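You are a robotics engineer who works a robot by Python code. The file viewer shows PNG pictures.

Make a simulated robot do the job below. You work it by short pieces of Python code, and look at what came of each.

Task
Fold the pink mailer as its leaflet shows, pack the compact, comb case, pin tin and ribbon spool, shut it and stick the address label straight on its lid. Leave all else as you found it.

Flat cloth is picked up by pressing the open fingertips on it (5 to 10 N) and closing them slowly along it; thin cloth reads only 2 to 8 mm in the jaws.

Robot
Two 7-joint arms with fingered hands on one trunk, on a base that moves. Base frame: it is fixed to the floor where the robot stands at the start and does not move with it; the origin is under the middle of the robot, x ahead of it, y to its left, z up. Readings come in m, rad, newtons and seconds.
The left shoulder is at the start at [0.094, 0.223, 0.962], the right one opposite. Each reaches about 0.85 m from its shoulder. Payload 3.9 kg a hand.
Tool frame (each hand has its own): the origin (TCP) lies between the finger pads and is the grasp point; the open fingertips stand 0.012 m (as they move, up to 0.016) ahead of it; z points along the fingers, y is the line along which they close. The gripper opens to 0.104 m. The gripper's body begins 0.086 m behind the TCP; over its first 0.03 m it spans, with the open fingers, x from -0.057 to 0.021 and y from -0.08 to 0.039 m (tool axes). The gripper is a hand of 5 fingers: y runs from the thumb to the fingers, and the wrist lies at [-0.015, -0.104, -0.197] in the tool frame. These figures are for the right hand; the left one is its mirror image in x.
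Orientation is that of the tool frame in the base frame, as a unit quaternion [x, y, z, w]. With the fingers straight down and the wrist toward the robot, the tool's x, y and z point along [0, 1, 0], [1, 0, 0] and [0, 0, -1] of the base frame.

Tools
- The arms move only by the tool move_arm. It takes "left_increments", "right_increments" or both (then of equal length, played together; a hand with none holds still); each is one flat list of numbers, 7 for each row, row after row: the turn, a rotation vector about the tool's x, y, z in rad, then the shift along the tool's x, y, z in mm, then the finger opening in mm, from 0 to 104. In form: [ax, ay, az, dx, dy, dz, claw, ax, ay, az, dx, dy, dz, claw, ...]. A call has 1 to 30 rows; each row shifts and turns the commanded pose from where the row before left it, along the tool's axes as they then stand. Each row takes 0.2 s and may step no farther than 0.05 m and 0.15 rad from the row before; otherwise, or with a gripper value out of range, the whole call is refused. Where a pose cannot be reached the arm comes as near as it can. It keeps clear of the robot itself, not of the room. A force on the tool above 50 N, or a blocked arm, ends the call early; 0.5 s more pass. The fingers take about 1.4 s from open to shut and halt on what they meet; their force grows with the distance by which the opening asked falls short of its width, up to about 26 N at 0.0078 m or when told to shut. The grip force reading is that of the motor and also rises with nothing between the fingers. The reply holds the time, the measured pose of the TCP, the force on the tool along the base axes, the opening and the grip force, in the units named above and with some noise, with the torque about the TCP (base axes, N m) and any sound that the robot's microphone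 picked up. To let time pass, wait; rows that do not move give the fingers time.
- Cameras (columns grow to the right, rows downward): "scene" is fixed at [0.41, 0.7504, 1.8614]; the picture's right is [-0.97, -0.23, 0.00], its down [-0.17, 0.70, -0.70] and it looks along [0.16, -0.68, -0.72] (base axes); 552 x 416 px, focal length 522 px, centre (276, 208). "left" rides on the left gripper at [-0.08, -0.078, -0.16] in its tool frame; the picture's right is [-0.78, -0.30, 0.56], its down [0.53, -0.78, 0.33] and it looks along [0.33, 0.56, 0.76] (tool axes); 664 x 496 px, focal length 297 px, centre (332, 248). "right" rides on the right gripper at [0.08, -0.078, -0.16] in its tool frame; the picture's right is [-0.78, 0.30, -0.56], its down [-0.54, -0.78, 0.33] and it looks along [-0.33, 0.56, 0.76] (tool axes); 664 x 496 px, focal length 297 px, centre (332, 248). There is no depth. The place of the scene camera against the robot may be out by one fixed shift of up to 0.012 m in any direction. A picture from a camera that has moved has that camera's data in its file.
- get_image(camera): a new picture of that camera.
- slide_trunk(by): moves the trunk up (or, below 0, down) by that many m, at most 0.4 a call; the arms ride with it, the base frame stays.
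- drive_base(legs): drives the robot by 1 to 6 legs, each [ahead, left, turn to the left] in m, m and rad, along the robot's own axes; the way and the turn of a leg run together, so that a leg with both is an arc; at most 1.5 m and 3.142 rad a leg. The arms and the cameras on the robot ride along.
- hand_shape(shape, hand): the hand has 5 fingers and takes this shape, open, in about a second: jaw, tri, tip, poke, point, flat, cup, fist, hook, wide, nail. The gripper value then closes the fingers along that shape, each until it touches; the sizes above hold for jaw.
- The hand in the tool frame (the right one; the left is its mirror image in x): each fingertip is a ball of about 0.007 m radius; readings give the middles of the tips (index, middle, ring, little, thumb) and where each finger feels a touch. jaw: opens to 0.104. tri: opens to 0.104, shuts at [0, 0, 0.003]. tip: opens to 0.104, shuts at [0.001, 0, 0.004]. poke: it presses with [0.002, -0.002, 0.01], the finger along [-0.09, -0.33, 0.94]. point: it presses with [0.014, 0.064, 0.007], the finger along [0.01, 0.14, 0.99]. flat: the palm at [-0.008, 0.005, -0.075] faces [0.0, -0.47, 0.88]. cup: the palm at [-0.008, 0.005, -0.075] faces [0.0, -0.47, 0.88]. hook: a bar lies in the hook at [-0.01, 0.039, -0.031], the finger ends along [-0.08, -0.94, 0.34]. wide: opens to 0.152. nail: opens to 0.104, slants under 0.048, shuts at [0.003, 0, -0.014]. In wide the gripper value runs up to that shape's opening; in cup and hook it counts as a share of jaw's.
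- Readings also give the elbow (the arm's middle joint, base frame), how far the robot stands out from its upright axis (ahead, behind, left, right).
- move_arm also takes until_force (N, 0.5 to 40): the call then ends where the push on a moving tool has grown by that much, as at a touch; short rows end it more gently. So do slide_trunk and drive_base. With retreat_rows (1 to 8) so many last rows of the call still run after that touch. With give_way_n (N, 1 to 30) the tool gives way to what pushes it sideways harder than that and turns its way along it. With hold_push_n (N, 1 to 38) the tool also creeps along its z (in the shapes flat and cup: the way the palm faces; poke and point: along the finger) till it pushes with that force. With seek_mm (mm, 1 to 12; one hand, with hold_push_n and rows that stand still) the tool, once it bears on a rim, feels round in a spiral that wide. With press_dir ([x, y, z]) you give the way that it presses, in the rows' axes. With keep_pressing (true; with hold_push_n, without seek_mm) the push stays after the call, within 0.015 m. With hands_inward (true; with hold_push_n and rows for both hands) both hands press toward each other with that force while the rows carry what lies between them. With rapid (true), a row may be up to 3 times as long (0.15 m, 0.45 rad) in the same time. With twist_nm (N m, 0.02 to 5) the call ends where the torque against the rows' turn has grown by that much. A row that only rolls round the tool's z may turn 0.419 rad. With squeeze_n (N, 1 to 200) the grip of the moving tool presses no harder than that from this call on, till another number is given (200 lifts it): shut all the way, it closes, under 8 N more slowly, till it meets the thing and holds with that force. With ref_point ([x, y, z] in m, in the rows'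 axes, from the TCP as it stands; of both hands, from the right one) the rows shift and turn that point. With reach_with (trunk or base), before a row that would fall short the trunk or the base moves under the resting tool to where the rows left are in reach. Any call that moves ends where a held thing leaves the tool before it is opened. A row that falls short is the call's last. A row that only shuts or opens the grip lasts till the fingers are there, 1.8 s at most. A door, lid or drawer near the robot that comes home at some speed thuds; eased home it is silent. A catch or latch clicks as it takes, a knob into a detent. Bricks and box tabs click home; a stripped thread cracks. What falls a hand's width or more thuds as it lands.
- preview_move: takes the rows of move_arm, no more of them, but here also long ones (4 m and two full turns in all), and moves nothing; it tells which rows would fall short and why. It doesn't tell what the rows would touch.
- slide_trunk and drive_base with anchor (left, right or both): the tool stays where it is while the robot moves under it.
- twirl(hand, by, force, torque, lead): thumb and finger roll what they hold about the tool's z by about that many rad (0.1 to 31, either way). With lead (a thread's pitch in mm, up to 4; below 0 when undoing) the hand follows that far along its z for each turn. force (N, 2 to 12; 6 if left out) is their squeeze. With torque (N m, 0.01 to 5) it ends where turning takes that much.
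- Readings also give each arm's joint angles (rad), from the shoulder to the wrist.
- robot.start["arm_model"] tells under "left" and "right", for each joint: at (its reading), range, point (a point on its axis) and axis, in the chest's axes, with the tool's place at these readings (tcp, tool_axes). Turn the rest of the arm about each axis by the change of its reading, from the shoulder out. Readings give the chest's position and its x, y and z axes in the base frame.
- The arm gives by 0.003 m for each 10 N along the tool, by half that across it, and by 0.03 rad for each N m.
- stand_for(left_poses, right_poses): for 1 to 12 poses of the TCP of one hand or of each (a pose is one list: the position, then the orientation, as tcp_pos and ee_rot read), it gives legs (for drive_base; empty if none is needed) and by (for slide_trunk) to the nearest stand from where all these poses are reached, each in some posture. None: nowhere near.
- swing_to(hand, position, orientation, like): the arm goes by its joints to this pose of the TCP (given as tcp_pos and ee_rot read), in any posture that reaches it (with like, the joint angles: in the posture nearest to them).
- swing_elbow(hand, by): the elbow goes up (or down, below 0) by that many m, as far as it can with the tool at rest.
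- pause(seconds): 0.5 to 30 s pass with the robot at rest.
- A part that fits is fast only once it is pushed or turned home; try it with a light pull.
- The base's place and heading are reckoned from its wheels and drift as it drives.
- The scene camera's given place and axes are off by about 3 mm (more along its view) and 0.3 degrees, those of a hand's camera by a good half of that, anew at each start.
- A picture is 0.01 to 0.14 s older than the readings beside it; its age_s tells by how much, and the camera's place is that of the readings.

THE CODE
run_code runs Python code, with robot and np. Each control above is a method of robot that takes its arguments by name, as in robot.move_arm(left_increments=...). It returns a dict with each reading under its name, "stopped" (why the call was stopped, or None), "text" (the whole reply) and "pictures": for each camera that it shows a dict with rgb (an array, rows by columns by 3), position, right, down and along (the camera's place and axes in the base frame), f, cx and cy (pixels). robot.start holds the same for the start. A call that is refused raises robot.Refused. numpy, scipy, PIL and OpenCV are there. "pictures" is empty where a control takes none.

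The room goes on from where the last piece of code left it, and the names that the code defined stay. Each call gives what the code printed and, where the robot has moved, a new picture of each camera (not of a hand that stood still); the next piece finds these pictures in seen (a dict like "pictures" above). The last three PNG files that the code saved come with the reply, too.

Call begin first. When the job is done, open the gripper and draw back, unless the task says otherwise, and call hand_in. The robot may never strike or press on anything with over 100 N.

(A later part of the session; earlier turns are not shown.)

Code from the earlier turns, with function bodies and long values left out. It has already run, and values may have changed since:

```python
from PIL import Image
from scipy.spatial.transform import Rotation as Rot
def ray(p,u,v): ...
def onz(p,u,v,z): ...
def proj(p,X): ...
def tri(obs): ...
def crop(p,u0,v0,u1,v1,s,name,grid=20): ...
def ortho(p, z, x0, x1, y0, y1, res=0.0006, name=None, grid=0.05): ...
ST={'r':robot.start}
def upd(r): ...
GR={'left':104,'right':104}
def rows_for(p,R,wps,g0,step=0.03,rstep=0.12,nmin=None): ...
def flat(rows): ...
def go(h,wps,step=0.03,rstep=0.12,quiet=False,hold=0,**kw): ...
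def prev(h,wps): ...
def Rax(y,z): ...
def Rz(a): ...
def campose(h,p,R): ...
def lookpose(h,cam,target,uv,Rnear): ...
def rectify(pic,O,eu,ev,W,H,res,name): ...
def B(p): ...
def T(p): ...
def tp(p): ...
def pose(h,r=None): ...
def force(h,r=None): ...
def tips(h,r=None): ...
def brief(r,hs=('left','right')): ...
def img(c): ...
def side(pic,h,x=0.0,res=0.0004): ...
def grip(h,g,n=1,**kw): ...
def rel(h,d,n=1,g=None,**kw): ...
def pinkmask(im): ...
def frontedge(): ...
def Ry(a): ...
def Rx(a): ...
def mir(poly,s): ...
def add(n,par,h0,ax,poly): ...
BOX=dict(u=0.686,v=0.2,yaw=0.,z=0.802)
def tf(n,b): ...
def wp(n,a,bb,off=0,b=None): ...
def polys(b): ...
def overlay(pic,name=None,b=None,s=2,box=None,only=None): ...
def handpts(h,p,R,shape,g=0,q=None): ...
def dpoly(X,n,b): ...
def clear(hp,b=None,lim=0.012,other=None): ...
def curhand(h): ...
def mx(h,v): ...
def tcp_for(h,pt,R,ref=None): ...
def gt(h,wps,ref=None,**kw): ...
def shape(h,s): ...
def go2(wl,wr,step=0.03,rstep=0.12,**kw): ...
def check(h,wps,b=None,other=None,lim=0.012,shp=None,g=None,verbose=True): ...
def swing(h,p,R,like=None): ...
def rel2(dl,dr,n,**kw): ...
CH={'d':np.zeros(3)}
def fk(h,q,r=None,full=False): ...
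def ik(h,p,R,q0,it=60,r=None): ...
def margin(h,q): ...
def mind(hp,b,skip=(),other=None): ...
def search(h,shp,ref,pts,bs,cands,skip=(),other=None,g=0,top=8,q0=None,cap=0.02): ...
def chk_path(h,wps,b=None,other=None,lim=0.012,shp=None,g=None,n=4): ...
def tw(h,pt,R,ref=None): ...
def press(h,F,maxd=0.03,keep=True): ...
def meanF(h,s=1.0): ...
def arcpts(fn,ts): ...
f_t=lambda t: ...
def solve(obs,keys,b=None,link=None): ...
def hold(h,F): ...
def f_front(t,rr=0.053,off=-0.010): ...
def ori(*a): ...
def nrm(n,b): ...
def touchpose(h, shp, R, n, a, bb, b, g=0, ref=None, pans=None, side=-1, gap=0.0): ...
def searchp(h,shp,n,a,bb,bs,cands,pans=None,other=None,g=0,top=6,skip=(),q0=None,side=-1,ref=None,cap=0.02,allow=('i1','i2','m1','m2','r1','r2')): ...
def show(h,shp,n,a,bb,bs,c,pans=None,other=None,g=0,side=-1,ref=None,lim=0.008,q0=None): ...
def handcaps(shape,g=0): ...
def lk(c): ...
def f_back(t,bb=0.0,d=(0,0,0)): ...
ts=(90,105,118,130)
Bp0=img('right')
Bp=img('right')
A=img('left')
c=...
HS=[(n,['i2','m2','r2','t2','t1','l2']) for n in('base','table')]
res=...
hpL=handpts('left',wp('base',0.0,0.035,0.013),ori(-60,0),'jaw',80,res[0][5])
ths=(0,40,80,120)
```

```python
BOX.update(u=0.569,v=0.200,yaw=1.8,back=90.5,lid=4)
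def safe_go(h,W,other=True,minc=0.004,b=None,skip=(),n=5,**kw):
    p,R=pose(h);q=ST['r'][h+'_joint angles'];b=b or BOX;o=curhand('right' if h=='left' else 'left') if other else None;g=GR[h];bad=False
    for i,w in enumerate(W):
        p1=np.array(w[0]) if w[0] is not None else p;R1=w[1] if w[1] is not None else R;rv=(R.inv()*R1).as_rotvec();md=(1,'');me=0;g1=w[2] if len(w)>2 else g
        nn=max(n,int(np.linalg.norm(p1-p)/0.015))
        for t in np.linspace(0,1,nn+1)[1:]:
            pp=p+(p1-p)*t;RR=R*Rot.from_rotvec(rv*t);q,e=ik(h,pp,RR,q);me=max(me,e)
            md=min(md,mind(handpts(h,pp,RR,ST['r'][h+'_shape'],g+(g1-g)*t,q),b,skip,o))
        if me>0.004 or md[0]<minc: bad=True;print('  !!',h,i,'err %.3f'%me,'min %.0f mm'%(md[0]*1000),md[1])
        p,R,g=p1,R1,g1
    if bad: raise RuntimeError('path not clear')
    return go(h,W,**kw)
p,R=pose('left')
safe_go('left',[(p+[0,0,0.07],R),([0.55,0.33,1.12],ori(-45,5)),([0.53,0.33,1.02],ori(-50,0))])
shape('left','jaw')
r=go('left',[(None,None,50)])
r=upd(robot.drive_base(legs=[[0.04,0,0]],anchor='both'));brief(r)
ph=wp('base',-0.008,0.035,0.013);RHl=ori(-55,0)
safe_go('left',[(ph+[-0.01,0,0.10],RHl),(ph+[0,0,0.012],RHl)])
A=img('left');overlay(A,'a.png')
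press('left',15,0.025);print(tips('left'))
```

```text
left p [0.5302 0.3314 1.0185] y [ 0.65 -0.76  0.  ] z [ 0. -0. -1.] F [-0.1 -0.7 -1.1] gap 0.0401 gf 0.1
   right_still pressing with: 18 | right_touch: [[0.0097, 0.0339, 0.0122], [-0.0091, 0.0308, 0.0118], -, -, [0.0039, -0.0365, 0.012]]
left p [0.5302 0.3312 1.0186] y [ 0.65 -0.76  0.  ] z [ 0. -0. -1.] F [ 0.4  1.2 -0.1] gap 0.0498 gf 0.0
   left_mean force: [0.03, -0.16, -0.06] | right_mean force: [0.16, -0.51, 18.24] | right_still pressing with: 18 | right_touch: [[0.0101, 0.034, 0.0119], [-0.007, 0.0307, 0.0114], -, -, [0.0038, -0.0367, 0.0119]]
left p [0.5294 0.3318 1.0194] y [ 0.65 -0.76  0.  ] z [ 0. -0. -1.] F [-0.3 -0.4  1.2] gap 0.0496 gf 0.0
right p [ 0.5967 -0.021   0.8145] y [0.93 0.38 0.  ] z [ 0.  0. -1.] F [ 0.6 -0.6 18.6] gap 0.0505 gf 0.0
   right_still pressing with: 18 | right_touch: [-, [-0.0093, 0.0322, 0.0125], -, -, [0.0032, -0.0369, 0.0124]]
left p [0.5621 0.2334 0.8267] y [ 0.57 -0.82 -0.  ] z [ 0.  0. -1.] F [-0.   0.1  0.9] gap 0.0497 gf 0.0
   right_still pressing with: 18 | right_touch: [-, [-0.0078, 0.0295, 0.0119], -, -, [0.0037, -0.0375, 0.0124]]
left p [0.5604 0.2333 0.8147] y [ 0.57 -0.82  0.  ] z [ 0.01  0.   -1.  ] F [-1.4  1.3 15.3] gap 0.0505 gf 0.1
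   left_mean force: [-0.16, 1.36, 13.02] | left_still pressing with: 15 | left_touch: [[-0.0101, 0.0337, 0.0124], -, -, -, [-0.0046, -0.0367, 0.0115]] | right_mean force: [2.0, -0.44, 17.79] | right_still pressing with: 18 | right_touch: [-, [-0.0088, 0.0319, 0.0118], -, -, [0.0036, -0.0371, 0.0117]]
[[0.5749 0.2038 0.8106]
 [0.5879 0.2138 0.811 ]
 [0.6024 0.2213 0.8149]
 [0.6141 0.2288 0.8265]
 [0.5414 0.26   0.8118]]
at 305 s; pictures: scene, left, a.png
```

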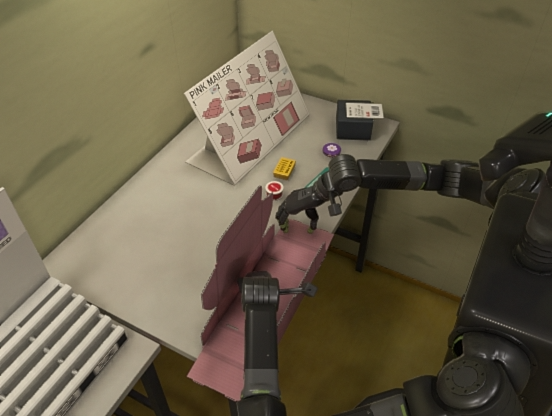

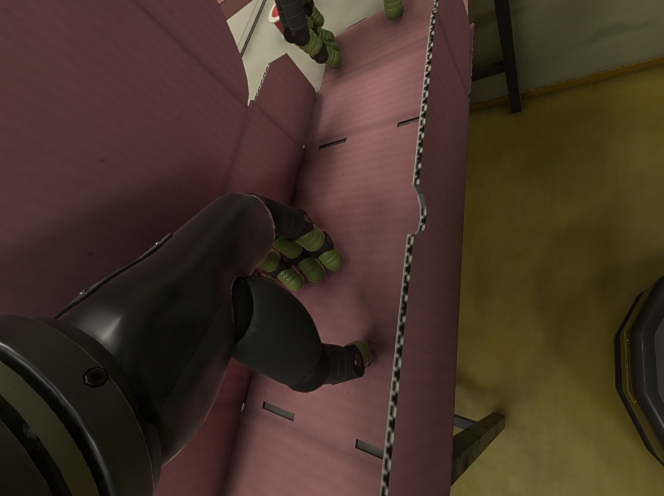

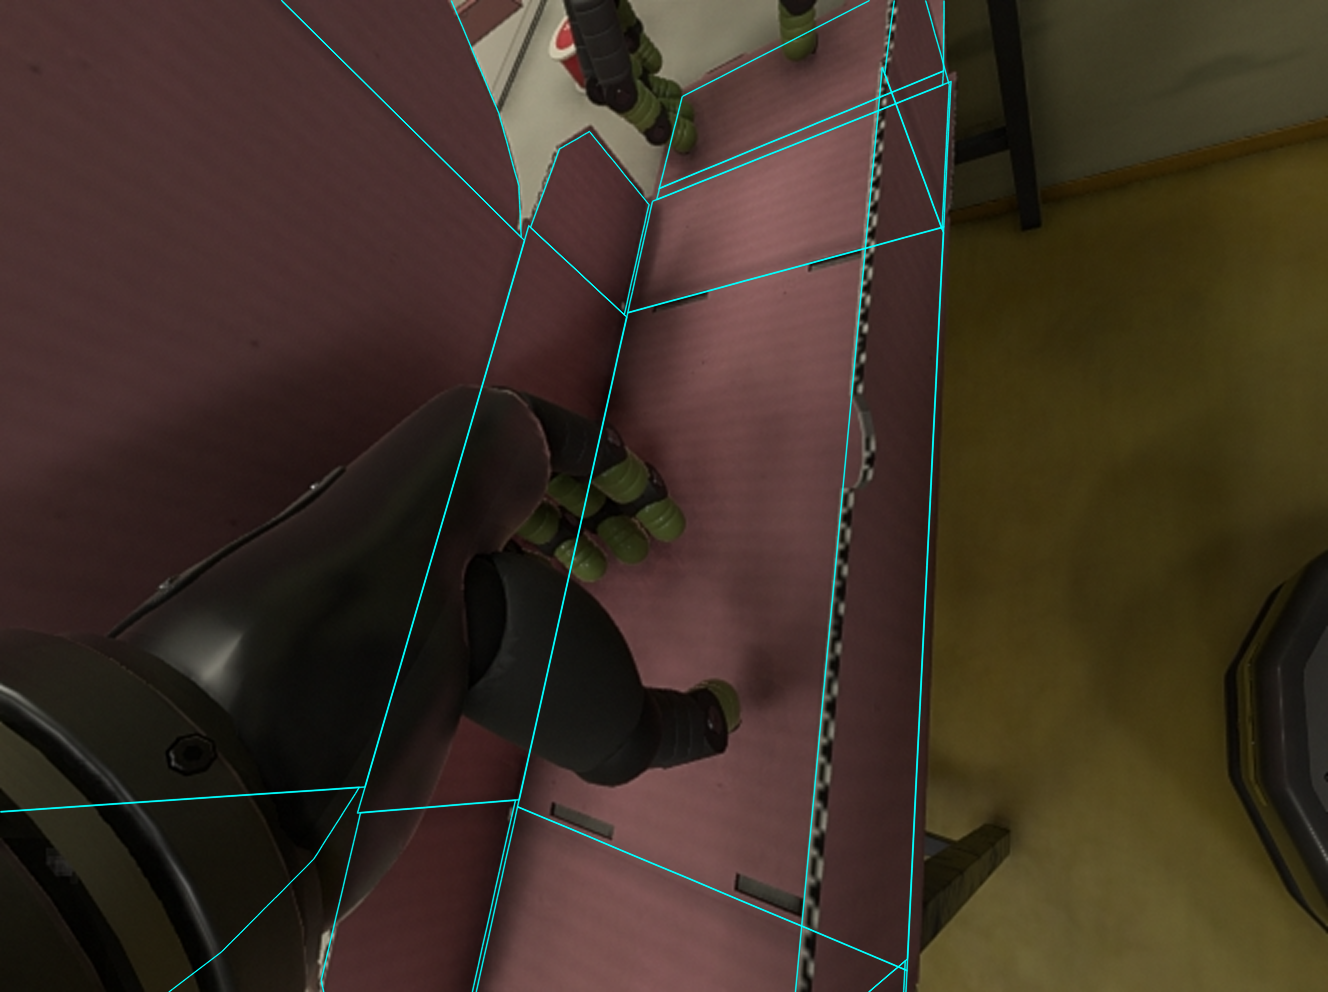

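```python
BOX.update(front=90.5,u=0.568)
r=rel('right',[0,0,0.01],3);r=rel('right',[0,-0.02,0.08],4)
shape('right','point');print(ST['r']['right_fingertips'][0])
def tp_(h,n,a,bb,key,t,o,gap=0.0,pans=None,side=-1,b=None,g=0,ref=None):
    R=ori(*o);st=dict(b or BOX);st[key]=t
    return (touchpose(h,ST['r'][h+'_shape'],R,n,a,bb,st,g,ref,pans,side,gap)[0],R)
def f_feR(t,gap=0.0): return tp_('right','feR',-0.074-0.024,-0.165,'feR',t,(np.interp(t,[0,120],[45,75]),25,0),gap)
p0=f_feR(0,0.015)
safe_go('right',[(p0[0]+[0,-0.02,0.10],p0[1]),p0])
r=go('right',[f_feR(t) for t in range(0,61,10)],step=0.006,rstep=0.05);print(meanF('right'))
A=img('left')
r=go('right',[f_feR(t) for t in (70,80,90,100,108,116)],step=0.006,rstep=0.05);print(meanF('right'))
A2=img('left');B2=img('right')
r=go('right',[f_feR(t) for t in (100,85,70,60)],step=0.008)
A3=img('left');B3=img('right')
Image.fromarray(np.hstack([overlay(x,b=dict(BOX,feR=t),box=(280,0,520,240),s=2,only=['feR','front','base']) for x,t in((A,60),(A2,116),(A3,85))])).save('a.png')
overlay(B3,'b.png',b=dict(BOX,feR=85));
```

```text
[0.0142, 0.0679, -0.0011]
right p [ 0.4408 -0.0225  0.7972] y [0.64 0.64 0.42] z [ 0.3   0.3  -0.91] F [-0.7 -0.6 -0.1] gap 0.0 gf 0.0
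   left_still pressing with: 15 | left_touch: [[-0.0104, 0.035, 0.0125], [0.0071, 0.031, 0.0117], -, -, [-0.0036, -0.0371, 0.0119]]
right p [ 0.5252 -0.0031  0.7953] y [0.46 0.78 0.42] z [ 0.21  0.37 -0.91] F [-0.5 -0.9 -0.9] gap 0.0 gf 0.0
   left_still pressing with: 15 | left_touch: [[-0.0102, 0.0336, 0.0114], [0.007, 0.0311, 0.0121], -, -, [-0.0037, -0.0359, 0.0121]] | right_touch: [[0.0096, 0.0699, 0.0051], -, -, -, -]
[-0.39 -0.69  0.07]
right p [0.5437 0.0402 0.7937] y [0.25 0.87 0.42] z [ 0.12  0.41 -0.91] F [ 0.1 -0.3  0.9] gap 0.0 gf 0.0
   left_still pressing with: 15 | left_touch: [[-0.0102, 0.0342, 0.0127], [0.0066, 0.0312, 0.0118], -, -, [-0.004, -0.0367, 0.0122]] | right_touch: [[0.0179, 0.0679, 0.0051], -, -, -, -]
[ 0.48 -0.71  0.29]
right p [ 0.5246 -0.0064  0.7981] y [0.45 0.79 0.43] z [ 0.21  0.37 -0.9 ] F [-0.1 -0.8  0.3] gap 0.096 gf 0.1
   left_still pressing with: 15 | left_touch: [[-0.0106, 0.034, 0.0117], [0.0068, 0.0306, 0.0117], -, -, [-0.0041, -0.0365, 0.0115]]
at 324 s; pictures: scene, right, a.png, b.png
```

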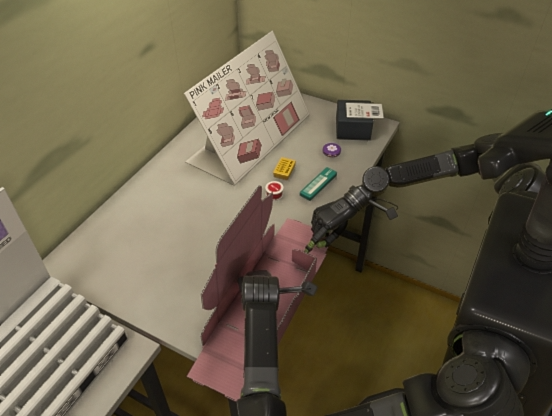

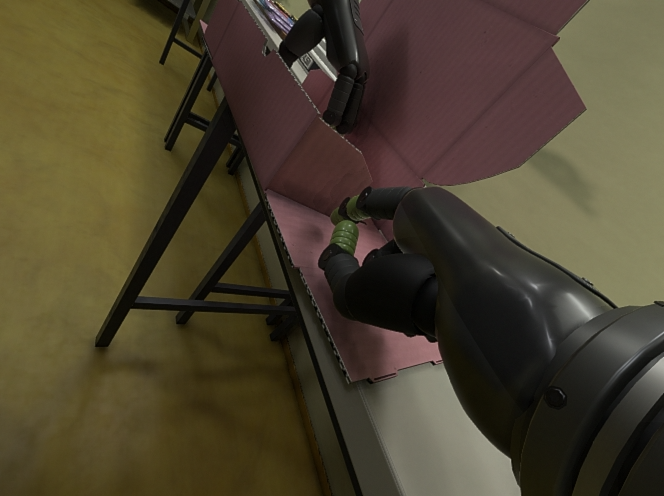

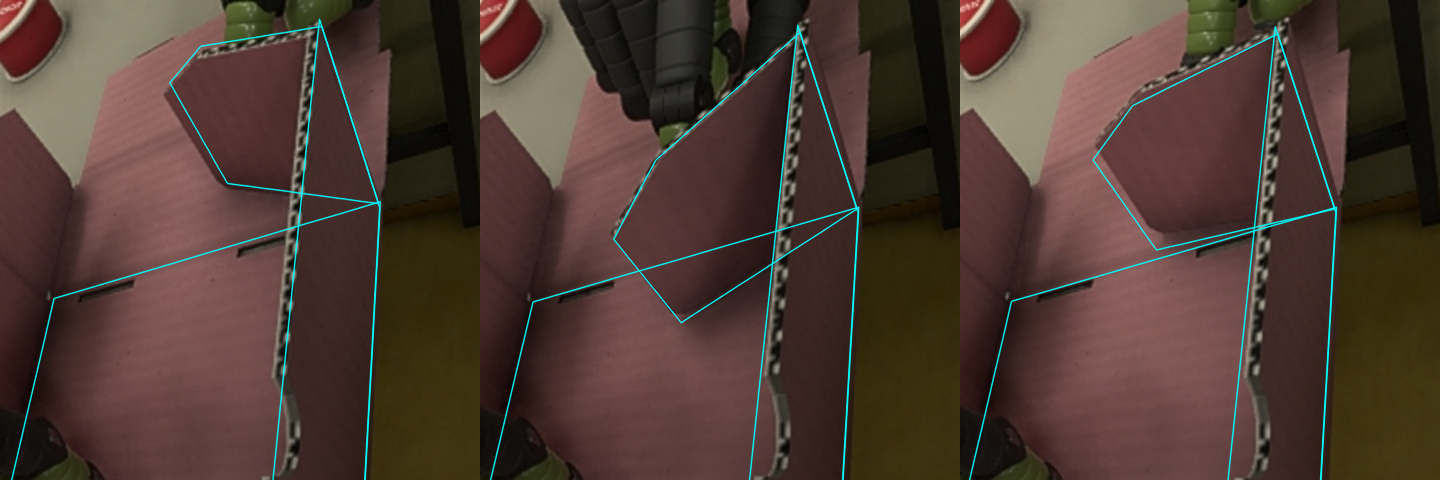

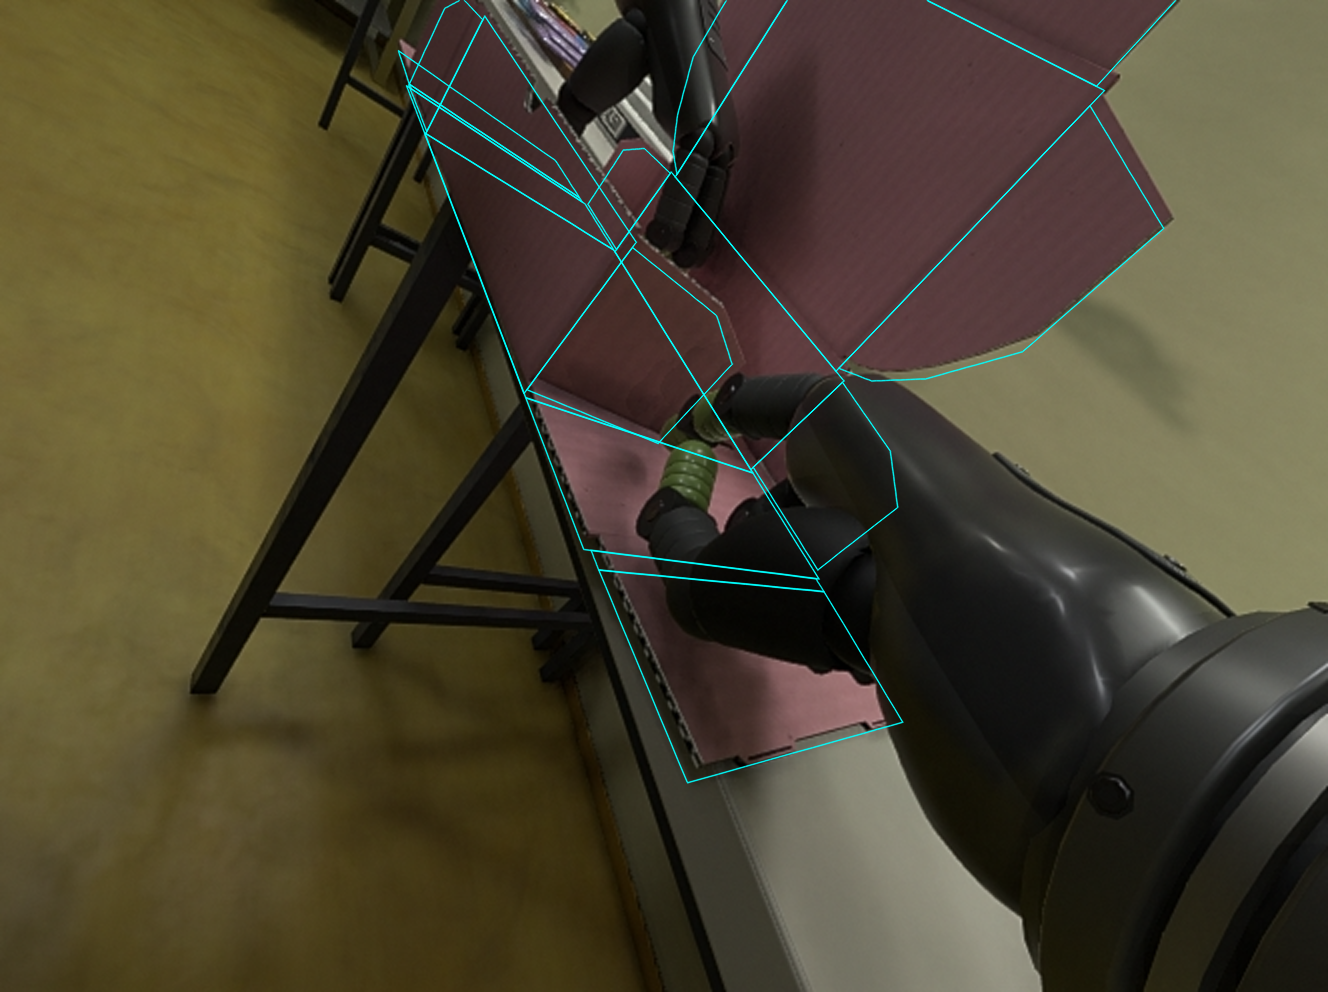

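```python
r=go('right',[f_feR(t) for t in (75,90,105,115,123)],step=0.006,rstep=0.05);pz=meanF('right',0.5)
r=go('right',[f_feR(t) for t in (105,85,70)],step=0.008)
BOX['feR']=87
A=img('left')
def f_beR(t,gap=0.0): return tp_('right','beR',0.074+0.024,-0.168,'beR',t,(np.interp(t,[0,60,120],[80,80,85]),np.interp(t,[0,120],[20,22]),0),gap)
p0=f_beR(0,0.012);p,R=pose('right')
W=[(p+[0,-0.04,0.02],R),(p0[0]+[-0.01,-0.045,0.02],p0[1]),(p0[0]+[0,-0.04,0.0],p0[1]),p0]
safe_go('right',W)
ts=(0,30,60,90,123)
check('right',[f_beR(t) for t in ts],b=[dict(BOX,beR=t) for t in ts],other=curhand('left'),lim=0.006)
overlay(A,'a.png',box=(200,0,520,240),s=3);overlay(img('right'),'b.png');
```

```text
right p [0.5424 0.0495 0.7931] y [0.23 0.88 0.42] z [ 0.11  0.41 -0.91] F [ 0.  -0.8  0.2] gap 0.096 gf 0.1
   left_still pressing with: 15 | left_touch: [[-0.0096, 0.0331, 0.0124], [0.0068, 0.031, 0.0118], -, -, [-0.0039, -0.0374, 0.0121]] | right_touch: [[0.0185, 0.0674, 0.0044], -, -, -, -]
right p [ 0.5301 -0.0002  0.7947] y [0.42 0.81 0.42] z [ 0.2   0.37 -0.91] F [-0.3  0.1 -0.8] gap 0.0 gf 0.0
   left_still pressing with: 15 | left_touch: [[-0.011, 0.0345, 0.0119], [0.007, 0.0313, 0.0127], -, -, [-0.0034, -0.0369, 0.012]]
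  !! right 2 err 0.000 min -5 mm spool/l2
  !! right 3 err 0.000 min 0 mm spool/l2
Traceback (most recent call last):
  File "code57", line 9, in <module>
    safe_go('right',W)
    ~~~~~~~^^^^^^^^^^^
  File "code55", line 13, in safe_go
    if bad: raise RuntimeError('path not clear')
            ^^^^^^^^^^^^^^^^^^^^^^^^^^^^^^^^^^^^
RuntimeError: path not clear
at 330 s; pictures: scene, right
```

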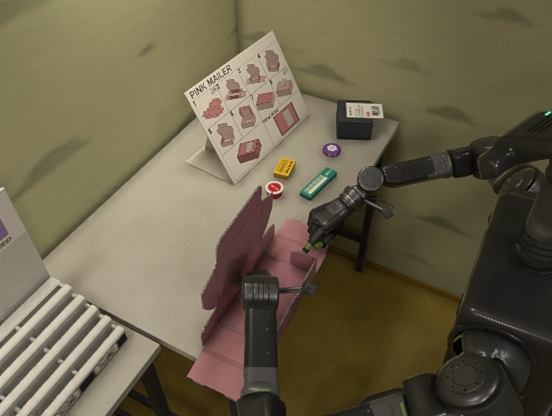

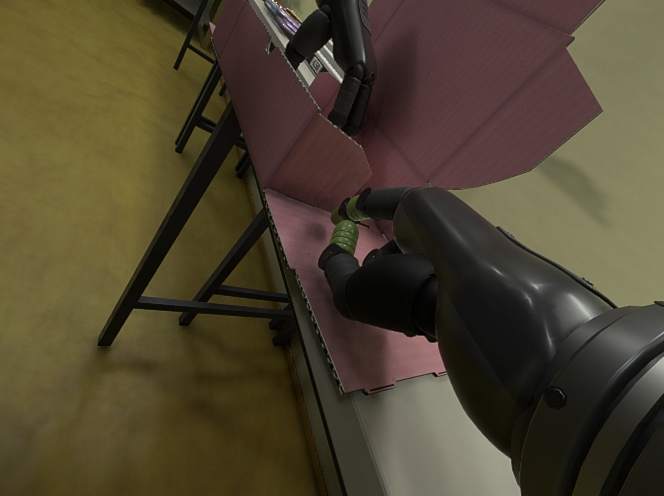

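```python
def f_beR(t,gap=0.0): return tp_('right','beR',0.074+0.026,-0.168,'beR',t,(np.interp(t,[0,60,120],[85,82,85]),np.interp(t,[0,60,120],[8,15,22]),0),gap)
p0=f_beR(0,0.010);p,R=pose('right')
W=[(p+[0,-0.04,0.02],R),(p0[0]+[-0.02,-0.04,0.015],p0[1]),(p0[0]+[0,-0.035,0.012],p0[1]),p0]
safe_go('right',W)
ts=(0,30,60,90,123)
check('right',[f_beR(t) for t in ts],b=[dict(BOX,beR=t) for t in ts],other=curhand('left'),lim=0.006)
overlay(img('left'),'a.png',box=(200,0,520,240),s=3);
```

```text
right p [ 0.6736 -0.0293  0.8154] y [0.09 0.99 0.14] z [ 0.01  0.14 -0.99] F [-0.4  0.7  0. ] gap 0.0 gf 0.0
   left_still pressing with: 15 | left_touch: [[-0.0101, 0.0346, 0.0118], [0.0069, 0.0314, 0.012], -, -, [-0.0044, -0.037, 0.012]]
0 err 0.0000 [ 1.18  0.57 -1.05  0.8   1.91 -1.35 -1.47] beR/i0:6 beR/i1:0 beR/i2:1
1 err 0.0002 [ 1.07  0.69 -1.01  1.04  1.95 -1.26 -1.39] beR/i1:0 beR/i2:0
2 err 0.0000 [ 0.97  0.76 -0.98  1.21  1.99 -1.17 -1.34] beR/i1:2 beR/i2:0
3 err 0.0000 [ 0.93  0.74 -0.97  1.25  2.02 -1.13 -1.36] beR/i1:4 beR/i2:0
4 err 0.0000 [ 0.92  0.67 -0.96  1.2   2.04 -1.13 -1.4 ] beR/i1:5 beR/i2:0
at 332 s; pictures: scene, right, a.png
```

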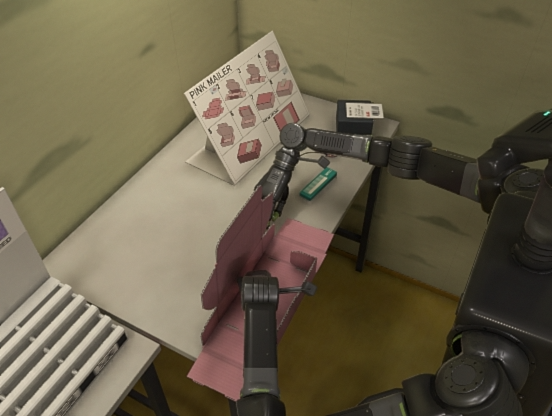

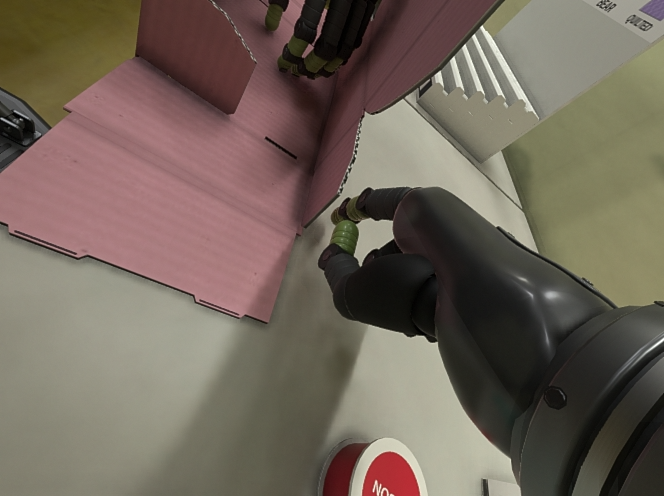

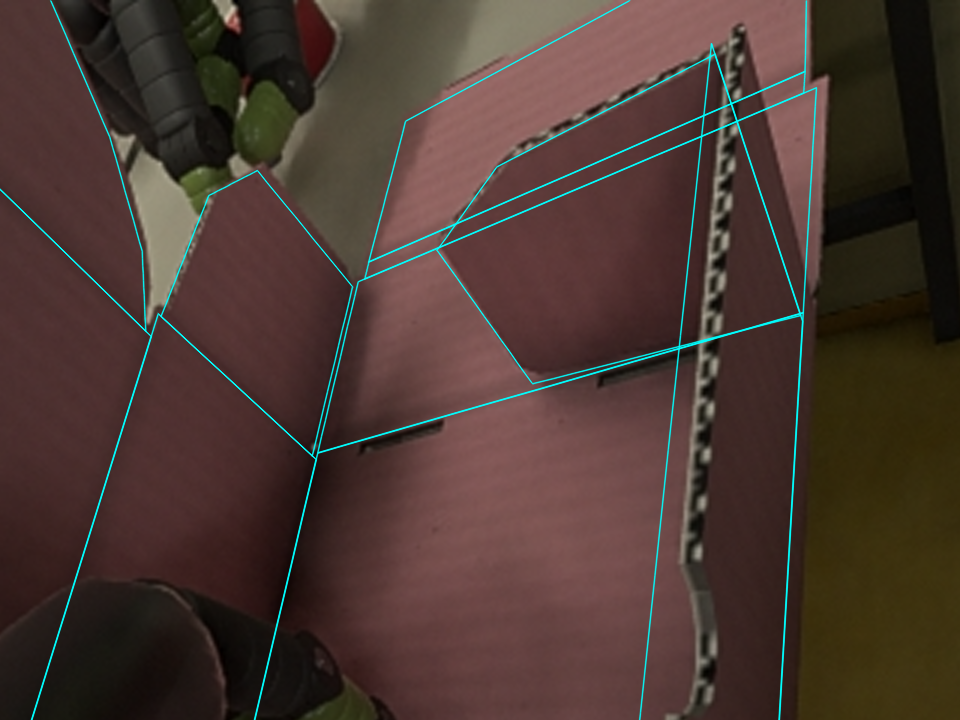

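```python
BOX.update(front=88,feR=86)
r=go('right',[f_beR(t) for t in range(0,61,10)],step=0.006,rstep=0.05);print(meanF('right',0.5))
A=img('left')
r=go('right',[f_beR(t) for t in (70,80,90,100,108,116,123)],step=0.006,rstep=0.05);print(meanF('right',0.5))
A2=img('left')
r=go('right',[f_beR(t) for t in (105,85,70,60)],step=0.008)
A3=img('left');B3=img('right')
Image.fromarray(np.hstack([overlay(x,b=dict(BOX,beR=t),box=(220,0,460,240),s=2,only=['feR','beR','back','base']) for x,t in((A,60),(A2,123),(A3,86))])).save('a.png')
```

```text
right p [ 0.6082 -0.0117  0.8079] y [0.14 0.96 0.26] z [ 0.04  0.25 -0.97] F [-0.2 -0.5  0. ] gap 0.0959 gf 0.1
   left_still pressing with: 15 | left_touch: [[-0.0098, 0.0349, 0.0125], [0.0073, 0.0321, 0.0124], -, -, [-0.0032, -0.0369, 0.0113]] | right_touch: [[0.0194, 0.0667, 0.0057], -, -, -, -]
[ 0.35 -0.97  0.33]
right p [0.6033 0.0484 0.8025] y [0.08 0.92 0.38] z [ 0.03  0.37 -0.93] F [ 0.1 -1.2  0. ] gap 0.0959 gf 0.1
   left_still pressing with: 15 | left_touch: [[-0.0103, 0.0335, 0.0118], -, -, -, [-0.0037, -0.0375, 0.0116]] | right_touch: [[0.0093, 0.0688, 0.0057], -, -, -, -]
[-0.58 -0.57  0.17]
right p [ 0.6072 -0.0089  0.8058] y [0.13 0.96 0.26] z [ 0.04  0.26 -0.96] F [ 0.   0.6 -0.3] gap 0.0959 gf 0.0
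   left_still pressing with: 15 | left_touch: [[-0.0114, 0.0339, 0.0114], [0.0072, 0.0321, 0.012], -, -, [-0.0039, -0.0365, 0.0124]]
at 343 s; pictures: scene, right, a.png
```

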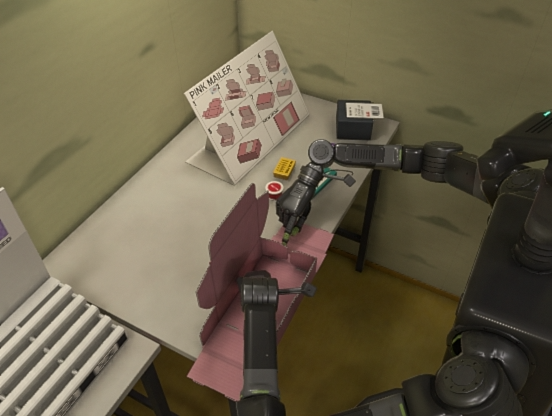

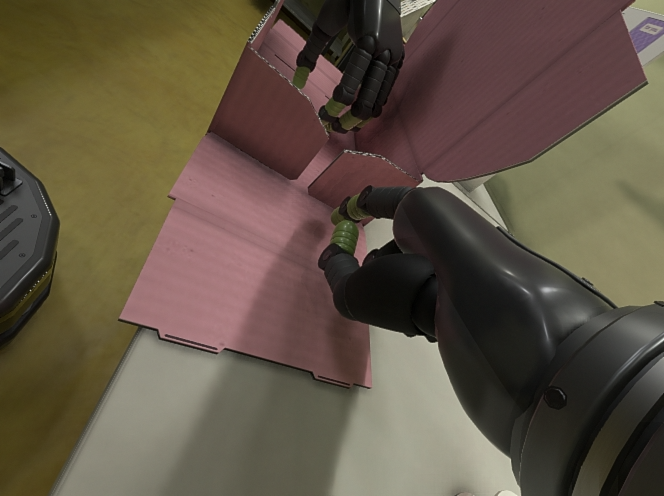

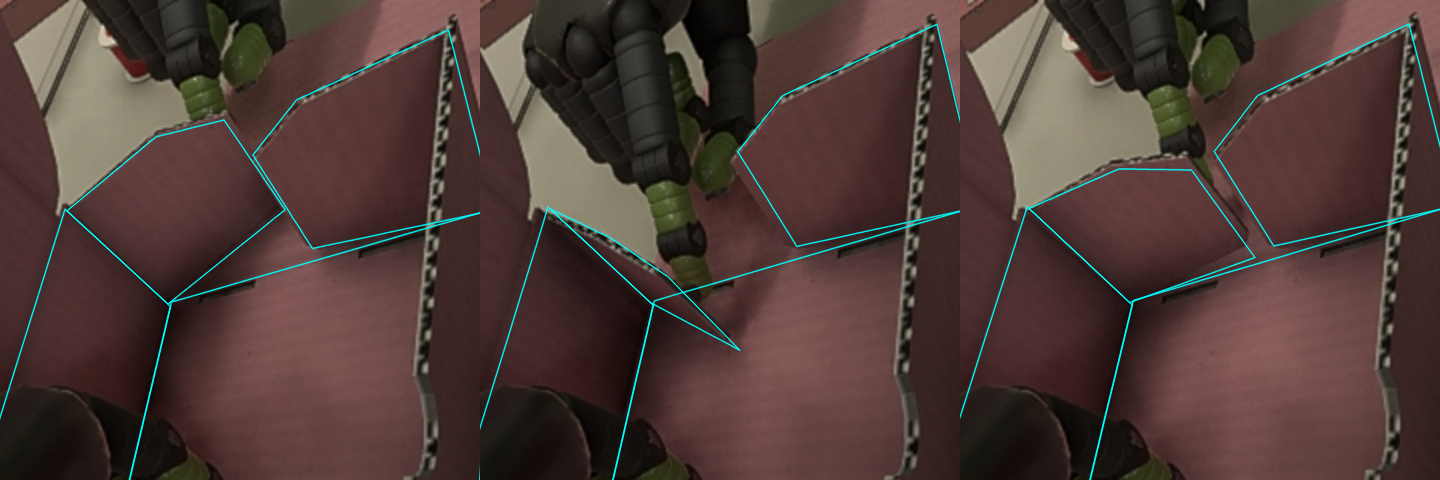

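```python
r=go('right',[f_beR(t) for t in (80,95,110,120,129)],step=0.006,rstep=0.05);meanF('right',0.5)
r=go('right',[f_beR(t) for t in (110,90,75,60)],step=0.008)
BOX.update(beR=86,back=88)
A3=img('left');overlay(A3,'a.png',box=(200,0,520,240),s=3)
p,R=pose('right')
safe_go('right',[(p+[0,-0.02,0.02],R),(p+[-0.03,-0.04,0.12],R),([0.53,0.0,0.97],ori(55,0))])
shape('right','jaw');r=go('right',[(None,None,50)])
r=rel('left',[0,0,0.01],3)
safe_go('left',[(pose('left')[0]+[-0.01,0,0.10],None),([0.52,0.42,0.95],ori(-50,5))],skip=HS)
ph=wp('base',-0.008,-0.025,0.013);RHr=ori(55,0)
safe_go('right',[(ph+[-0.01,0,0.11],RHr),(ph+[0,0,0.012],RHr)])
B3=img('right');overlay(B3,'b.png')
press('right',15,0.025);print(tips('right'))
```

```text
right p [0.6029 0.0546 0.8008] y [0.09 0.92 0.37] z [ 0.03  0.37 -0.93] F [-0.3 -1.2 -0.6] gap 0.0 gf 0.1
   left_still pressing with: 15 | left_touch: [[-0.0097, 0.0338, 0.0119], [0.0078, 0.0305, 0.0117], -, -, [-0.0036, -0.0362, 0.0109]] | right_touch: [[0.0101, 0.0701, 0.0048], -, -, -, -]
right p [ 0.6098 -0.0125  0.8088] y [0.14 0.96 0.25] z [ 0.04  0.25 -0.97] F [-0.2  0.4 -0.4] gap 0.096 gf 0.1
   left_still pressing with: 15 | left_touch: [[-0.01, 0.0336, 0.0119], [0.007, 0.0312, 0.0121], -, -, [-0.0037, -0.0366, 0.0117]]
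right p [ 0.5294 -0.0002  0.9688] y [0.57 0.82 0.  ] z [ 0.  0. -1.] F [-0.4 -0.5  1.1] gap 0.096 gf 0.1
   left_still pressing with: 15 | left_touch: [[-0.0096, 0.0343, 0.0119], [0.0072, 0.0308, 0.0128], -, -, [-0.0046, -0.0374, 0.0108]]
right p [ 0.5292 -0.0004  0.9688] y [0.57 0.82 0.  ] z [ 0.  0. -1.] F [-0.1 -0.   1. ] gap 0.0501 gf 0.1
   left_mean force: [0.52, 0.61, 15.46] | left_still pressing with: 15 | left_touch: [[-0.0098, 0.0334, 0.0124], [0.0071, 0.031, 0.0118], -, -, [-0.0034, -0.0362, 0.0123]] | right_mean force: [-0.16, 0.26, -0.11]
left p [0.52   0.4201 0.9497] y [ 0.64 -0.76  0.09] z [ 0.05 -0.07 -1.  ] F [-0.1 -0.   0.2] gap 0.0502 gf 0.0
right p [0.5599 0.1709 0.8253] y [0.58 0.82 0.  ] z [ 0.  0. -1.] F [-0.   0.2 -1. ] gap 0.0501 gf 0.0
right p [0.5618 0.1734 0.8151] y [0.58 0.82 0.  ] z [ 0. -0. -1.] F [-0.2 -1.2 15.8] gap 0.0504 gf 0.0
   left_mean force: [0.13, 0.06, -0.15] | right_mean force: [-0.95, -0.62, 13.95] | right_still pressing with: 15 | right_touch: [-, [-0.0084, 0.0321, 0.0114], -, -, [0.0041, -0.0382, 0.0117]]
[[0.5753 0.2034 0.8115]
 [0.5893 0.1945 0.8119]
 [0.603  0.185  0.8139]
 [0.6154 0.1774 0.8276]
 [0.5427 0.1466 0.8118]]
at 367 s; pictures: scene, right, left, a.png, b.png
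```

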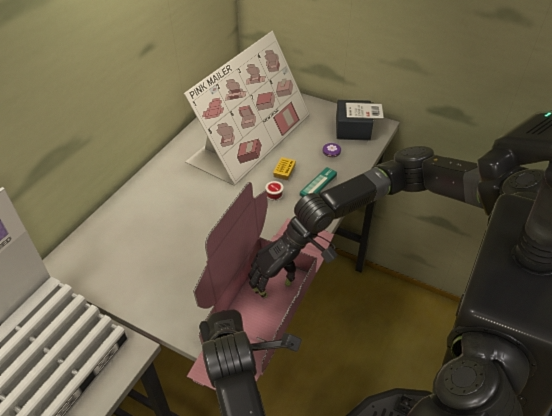

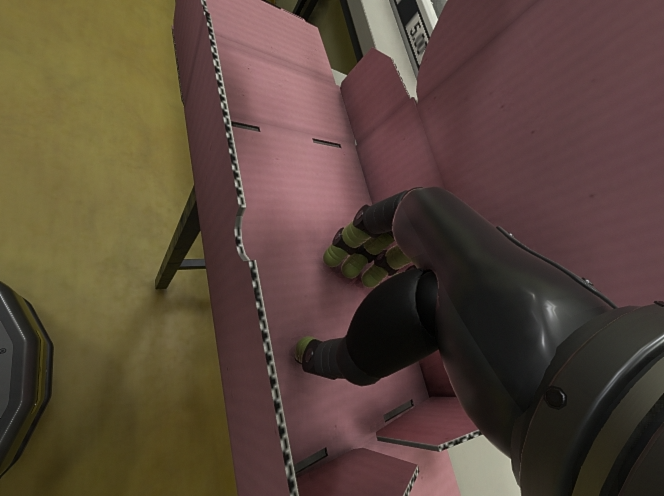

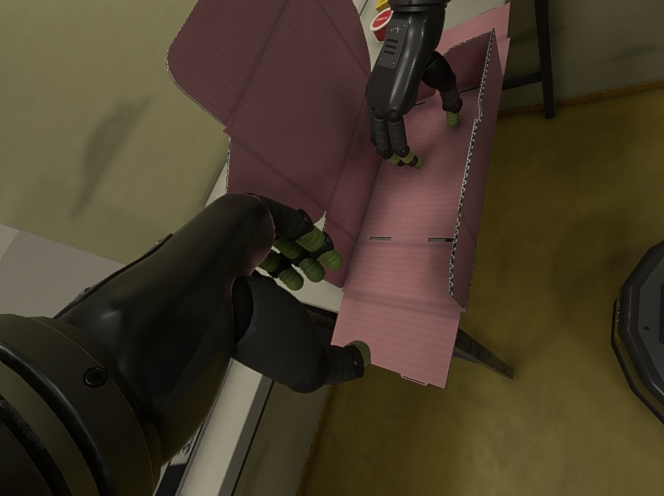

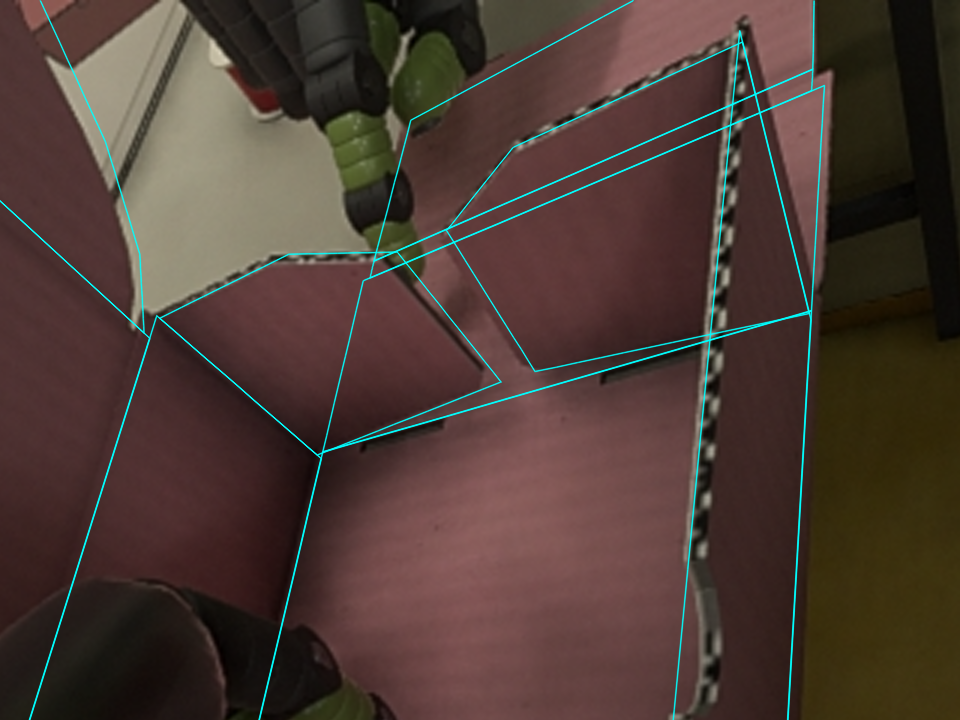

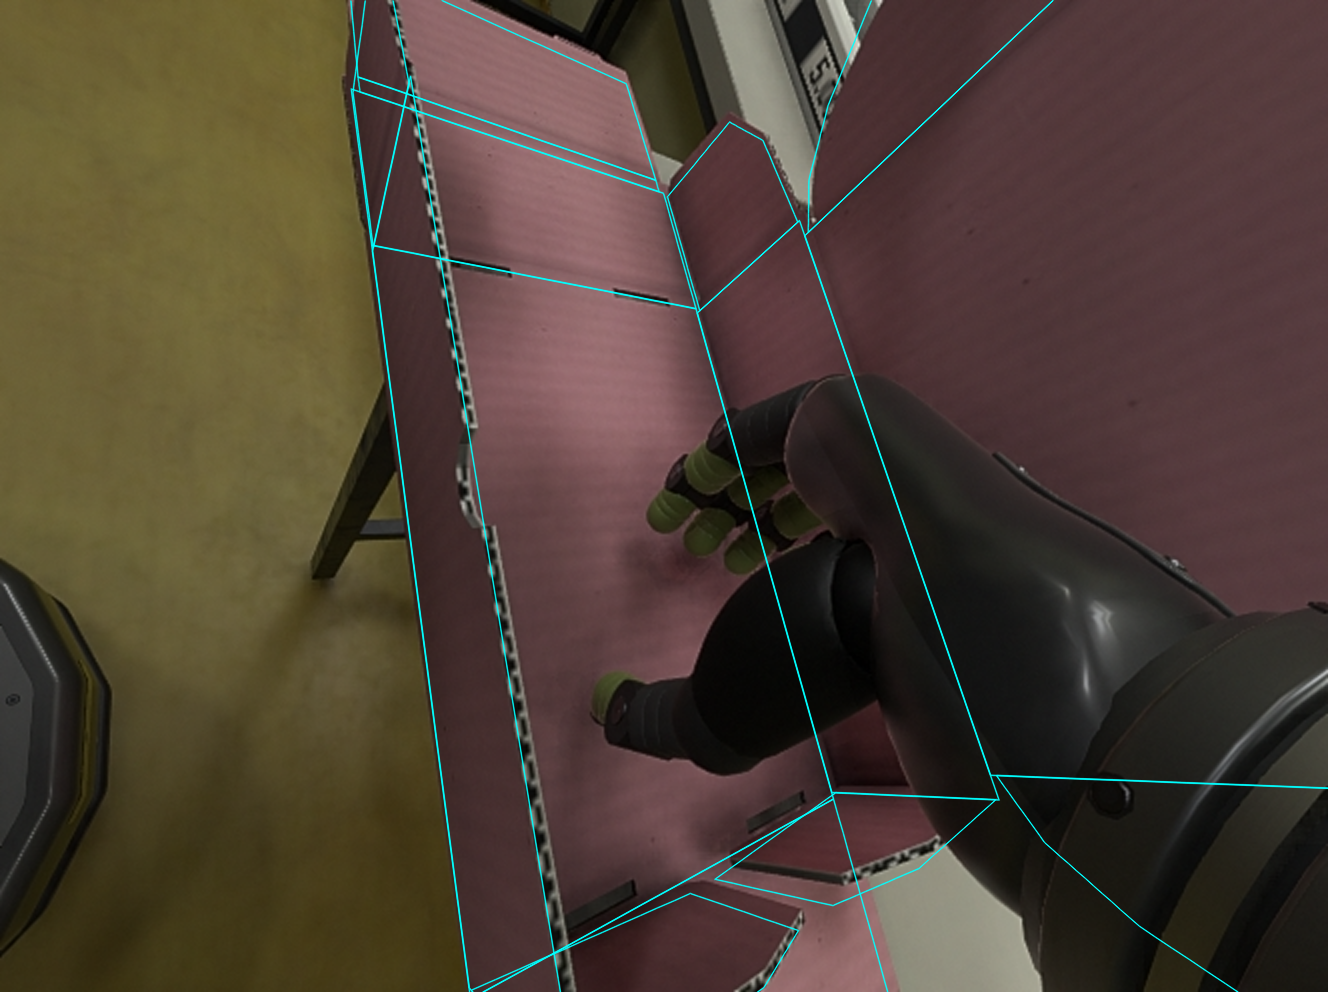

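```python
BOX.update(beR=89,feR=87,back=87,v=0.2005)
shape('left','point');print(ST['r']['left_fingertips'][0])
def f_feL(t,gap=0.0): return tp_('left','feL',-0.074-0.024,0.165,'feL',t,(np.interp(t,[0,120],[-45,-75]),25,0),gap)
p0=f_feL(0,0.015)
safe_go('left',[(p0[0]+[0,0.02,0.10],p0[1]),p0])
r=go('left',[f_feL(t) for t in list(range(0,111,10))+[117,124]],step=0.006,rstep=0.05);print(meanF('left',0.5))
A2=img('right')
r=go('left',[f_feL(t) for t in (105,85,70)],step=0.008)
A3=img('right')
Image.fromarray(np.hstack([overlay(x,b=dict(BOX,feL=t),box=(140,0,440,240),s=2,only=['feL','front','base']) for x,t in((A2,124),(A3,87))])).save('a.png')
```

```text
[-0.0135, 0.0647, -0.0005]
left p [0.432  0.4157 0.7925] y [ 0.64 -0.64  0.42] z [ 0.3  -0.3  -0.91] F [0.2 0.5 0. ] gap 0.0 gf 0.0
   right_still pressing with: 15 | right_touch: [[0.01, 0.0315, 0.0128], -, -, -, [0.0028, -0.0334, 0.0114]]
left p [0.5392 0.3504 0.7979] y [ 0.24 -0.87  0.43] z [ 0.11 -0.41 -0.9 ] F [-0.7  0.6  0.4] gap 0.0 gf 0.0
   left_touch: [[-0.0197, 0.0673, 0.0052], -, -, -, -] | right_still pressing with: 15 | right_touch: [[0.0092, 0.0338, 0.0106], [-0.008, 0.0311, 0.0113], -, -, [0.0034, -0.038, 0.0116]]
[-0.12  0.51  0.27]
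left p [0.5201 0.3958 0.7971] y [ 0.42 -0.81  0.42] z [ 0.19 -0.37 -0.91] F [-0.2  0.4  0.9] gap 0.0959 gf 0.1
   right_still pressing with: 15 | right_touch: [[0.0105, 0.034, 0.0119], [-0.0082, 0.0309, 0.0114], -, -, [0.0036, -0.0377, 0.011]]
at 381 s; pictures: scene, left, a.png
```

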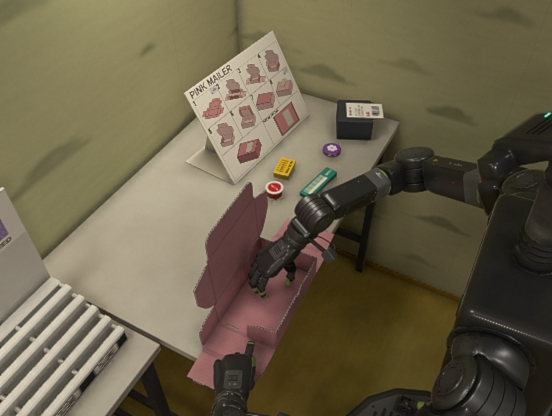

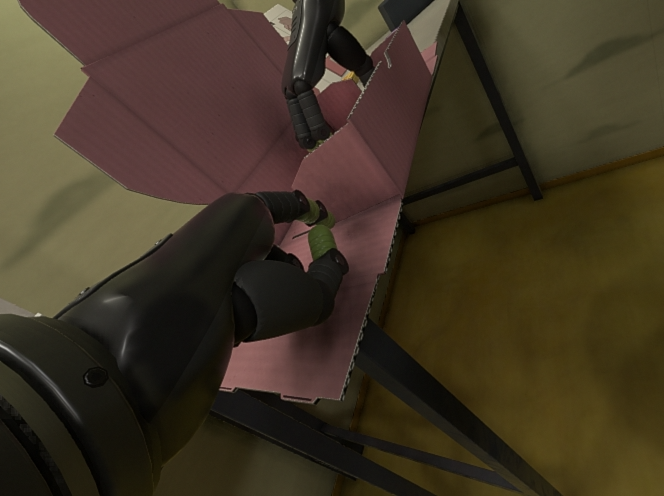

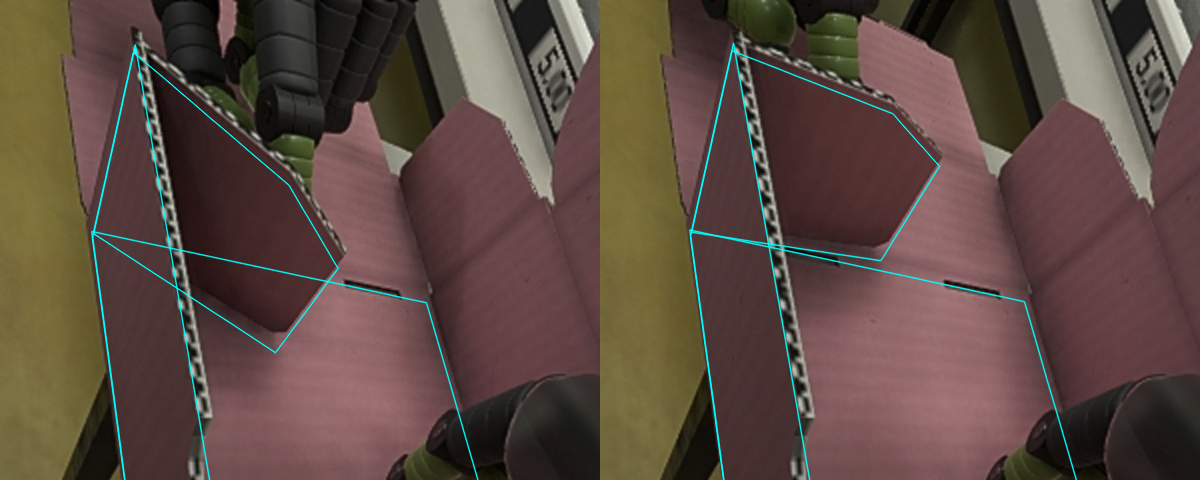

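```python
BOX.update(feL=87)
def f_beL(t,gap=0.0): return tp_('left','beL',0.074+0.026,0.168,'beL',t,(np.interp(t,[0,60,120],[-82,-80,-83]),np.interp(t,[0,60,120],[10,15,22]),0),gap)
p0=f_beL(0,0.010);p,R=pose('left')
W=[(p+[0,0.04,0.02],R),(p0[0]+[-0.02,0.04,0.015],p0[1]),(p0[0]+[0,0.035,0.012],p0[1]),p0]
safe_go('left',W)
r=go('left',[f_beL(t) for t in list(range(0,121,10))+[128]],step=0.006,rstep=0.05);print(meanF('left',0.5))
A2=img('right')
r=go('left',[f_beL(t) for t in (110,90,75,60)],step=0.008)
A3=img('right')
Image.fromarray(np.hstack([overlay(x,b=dict(BOX,beL=t),box=(160,0,460,240),s=2,only=['beL','feL','back','base']) for x,t in((A2,128),(A3,87))])).save('a.png')
```

```text
left p [0.6641 0.437  0.8138] y [ 0.14 -0.98  0.17] z [ 0.02 -0.17 -0.99] F [0.1 0.4 1. ] gap 0.0959 gf 0.1
   right_still pressing with: 15 | right_touch: [[0.0098, 0.0334, 0.0125], [-0.0083, 0.0309, 0.012], -, -, [0.0038, -0.0368, 0.0125]]
left p [0.597  0.3499 0.8026] y [ 0.11 -0.92  0.37] z [ 0.04 -0.37 -0.93] F [0.  0.3 0.5] gap 0.0003 gf 0.0
   left_touch: [[-0.0108, 0.0698, 0.0049], -, -, -, -] | right_still pressing with: 15 | right_touch: [[0.0083, 0.0345, 0.012], [-0.0078, 0.0315, 0.0114], -, -, [0.0039, -0.0372, 0.0113]]
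[-0.36  0.89 -0.21]
left p [0.5976 0.4146 0.811 ] y [ 0.17 -0.95  0.26] z [ 0.04 -0.26 -0.97] F [-0.2  0.4 -0.2] gap 0.0003 gf 0.0
   right_still pressing with: 15 | right_touch: [[0.0091, 0.0327, 0.0108], [-0.0082, 0.0304, 0.0114], -, -, [0.0049, -0.0373, 0.0111]]
at 393 s; pictures: scene, left, a.png
```

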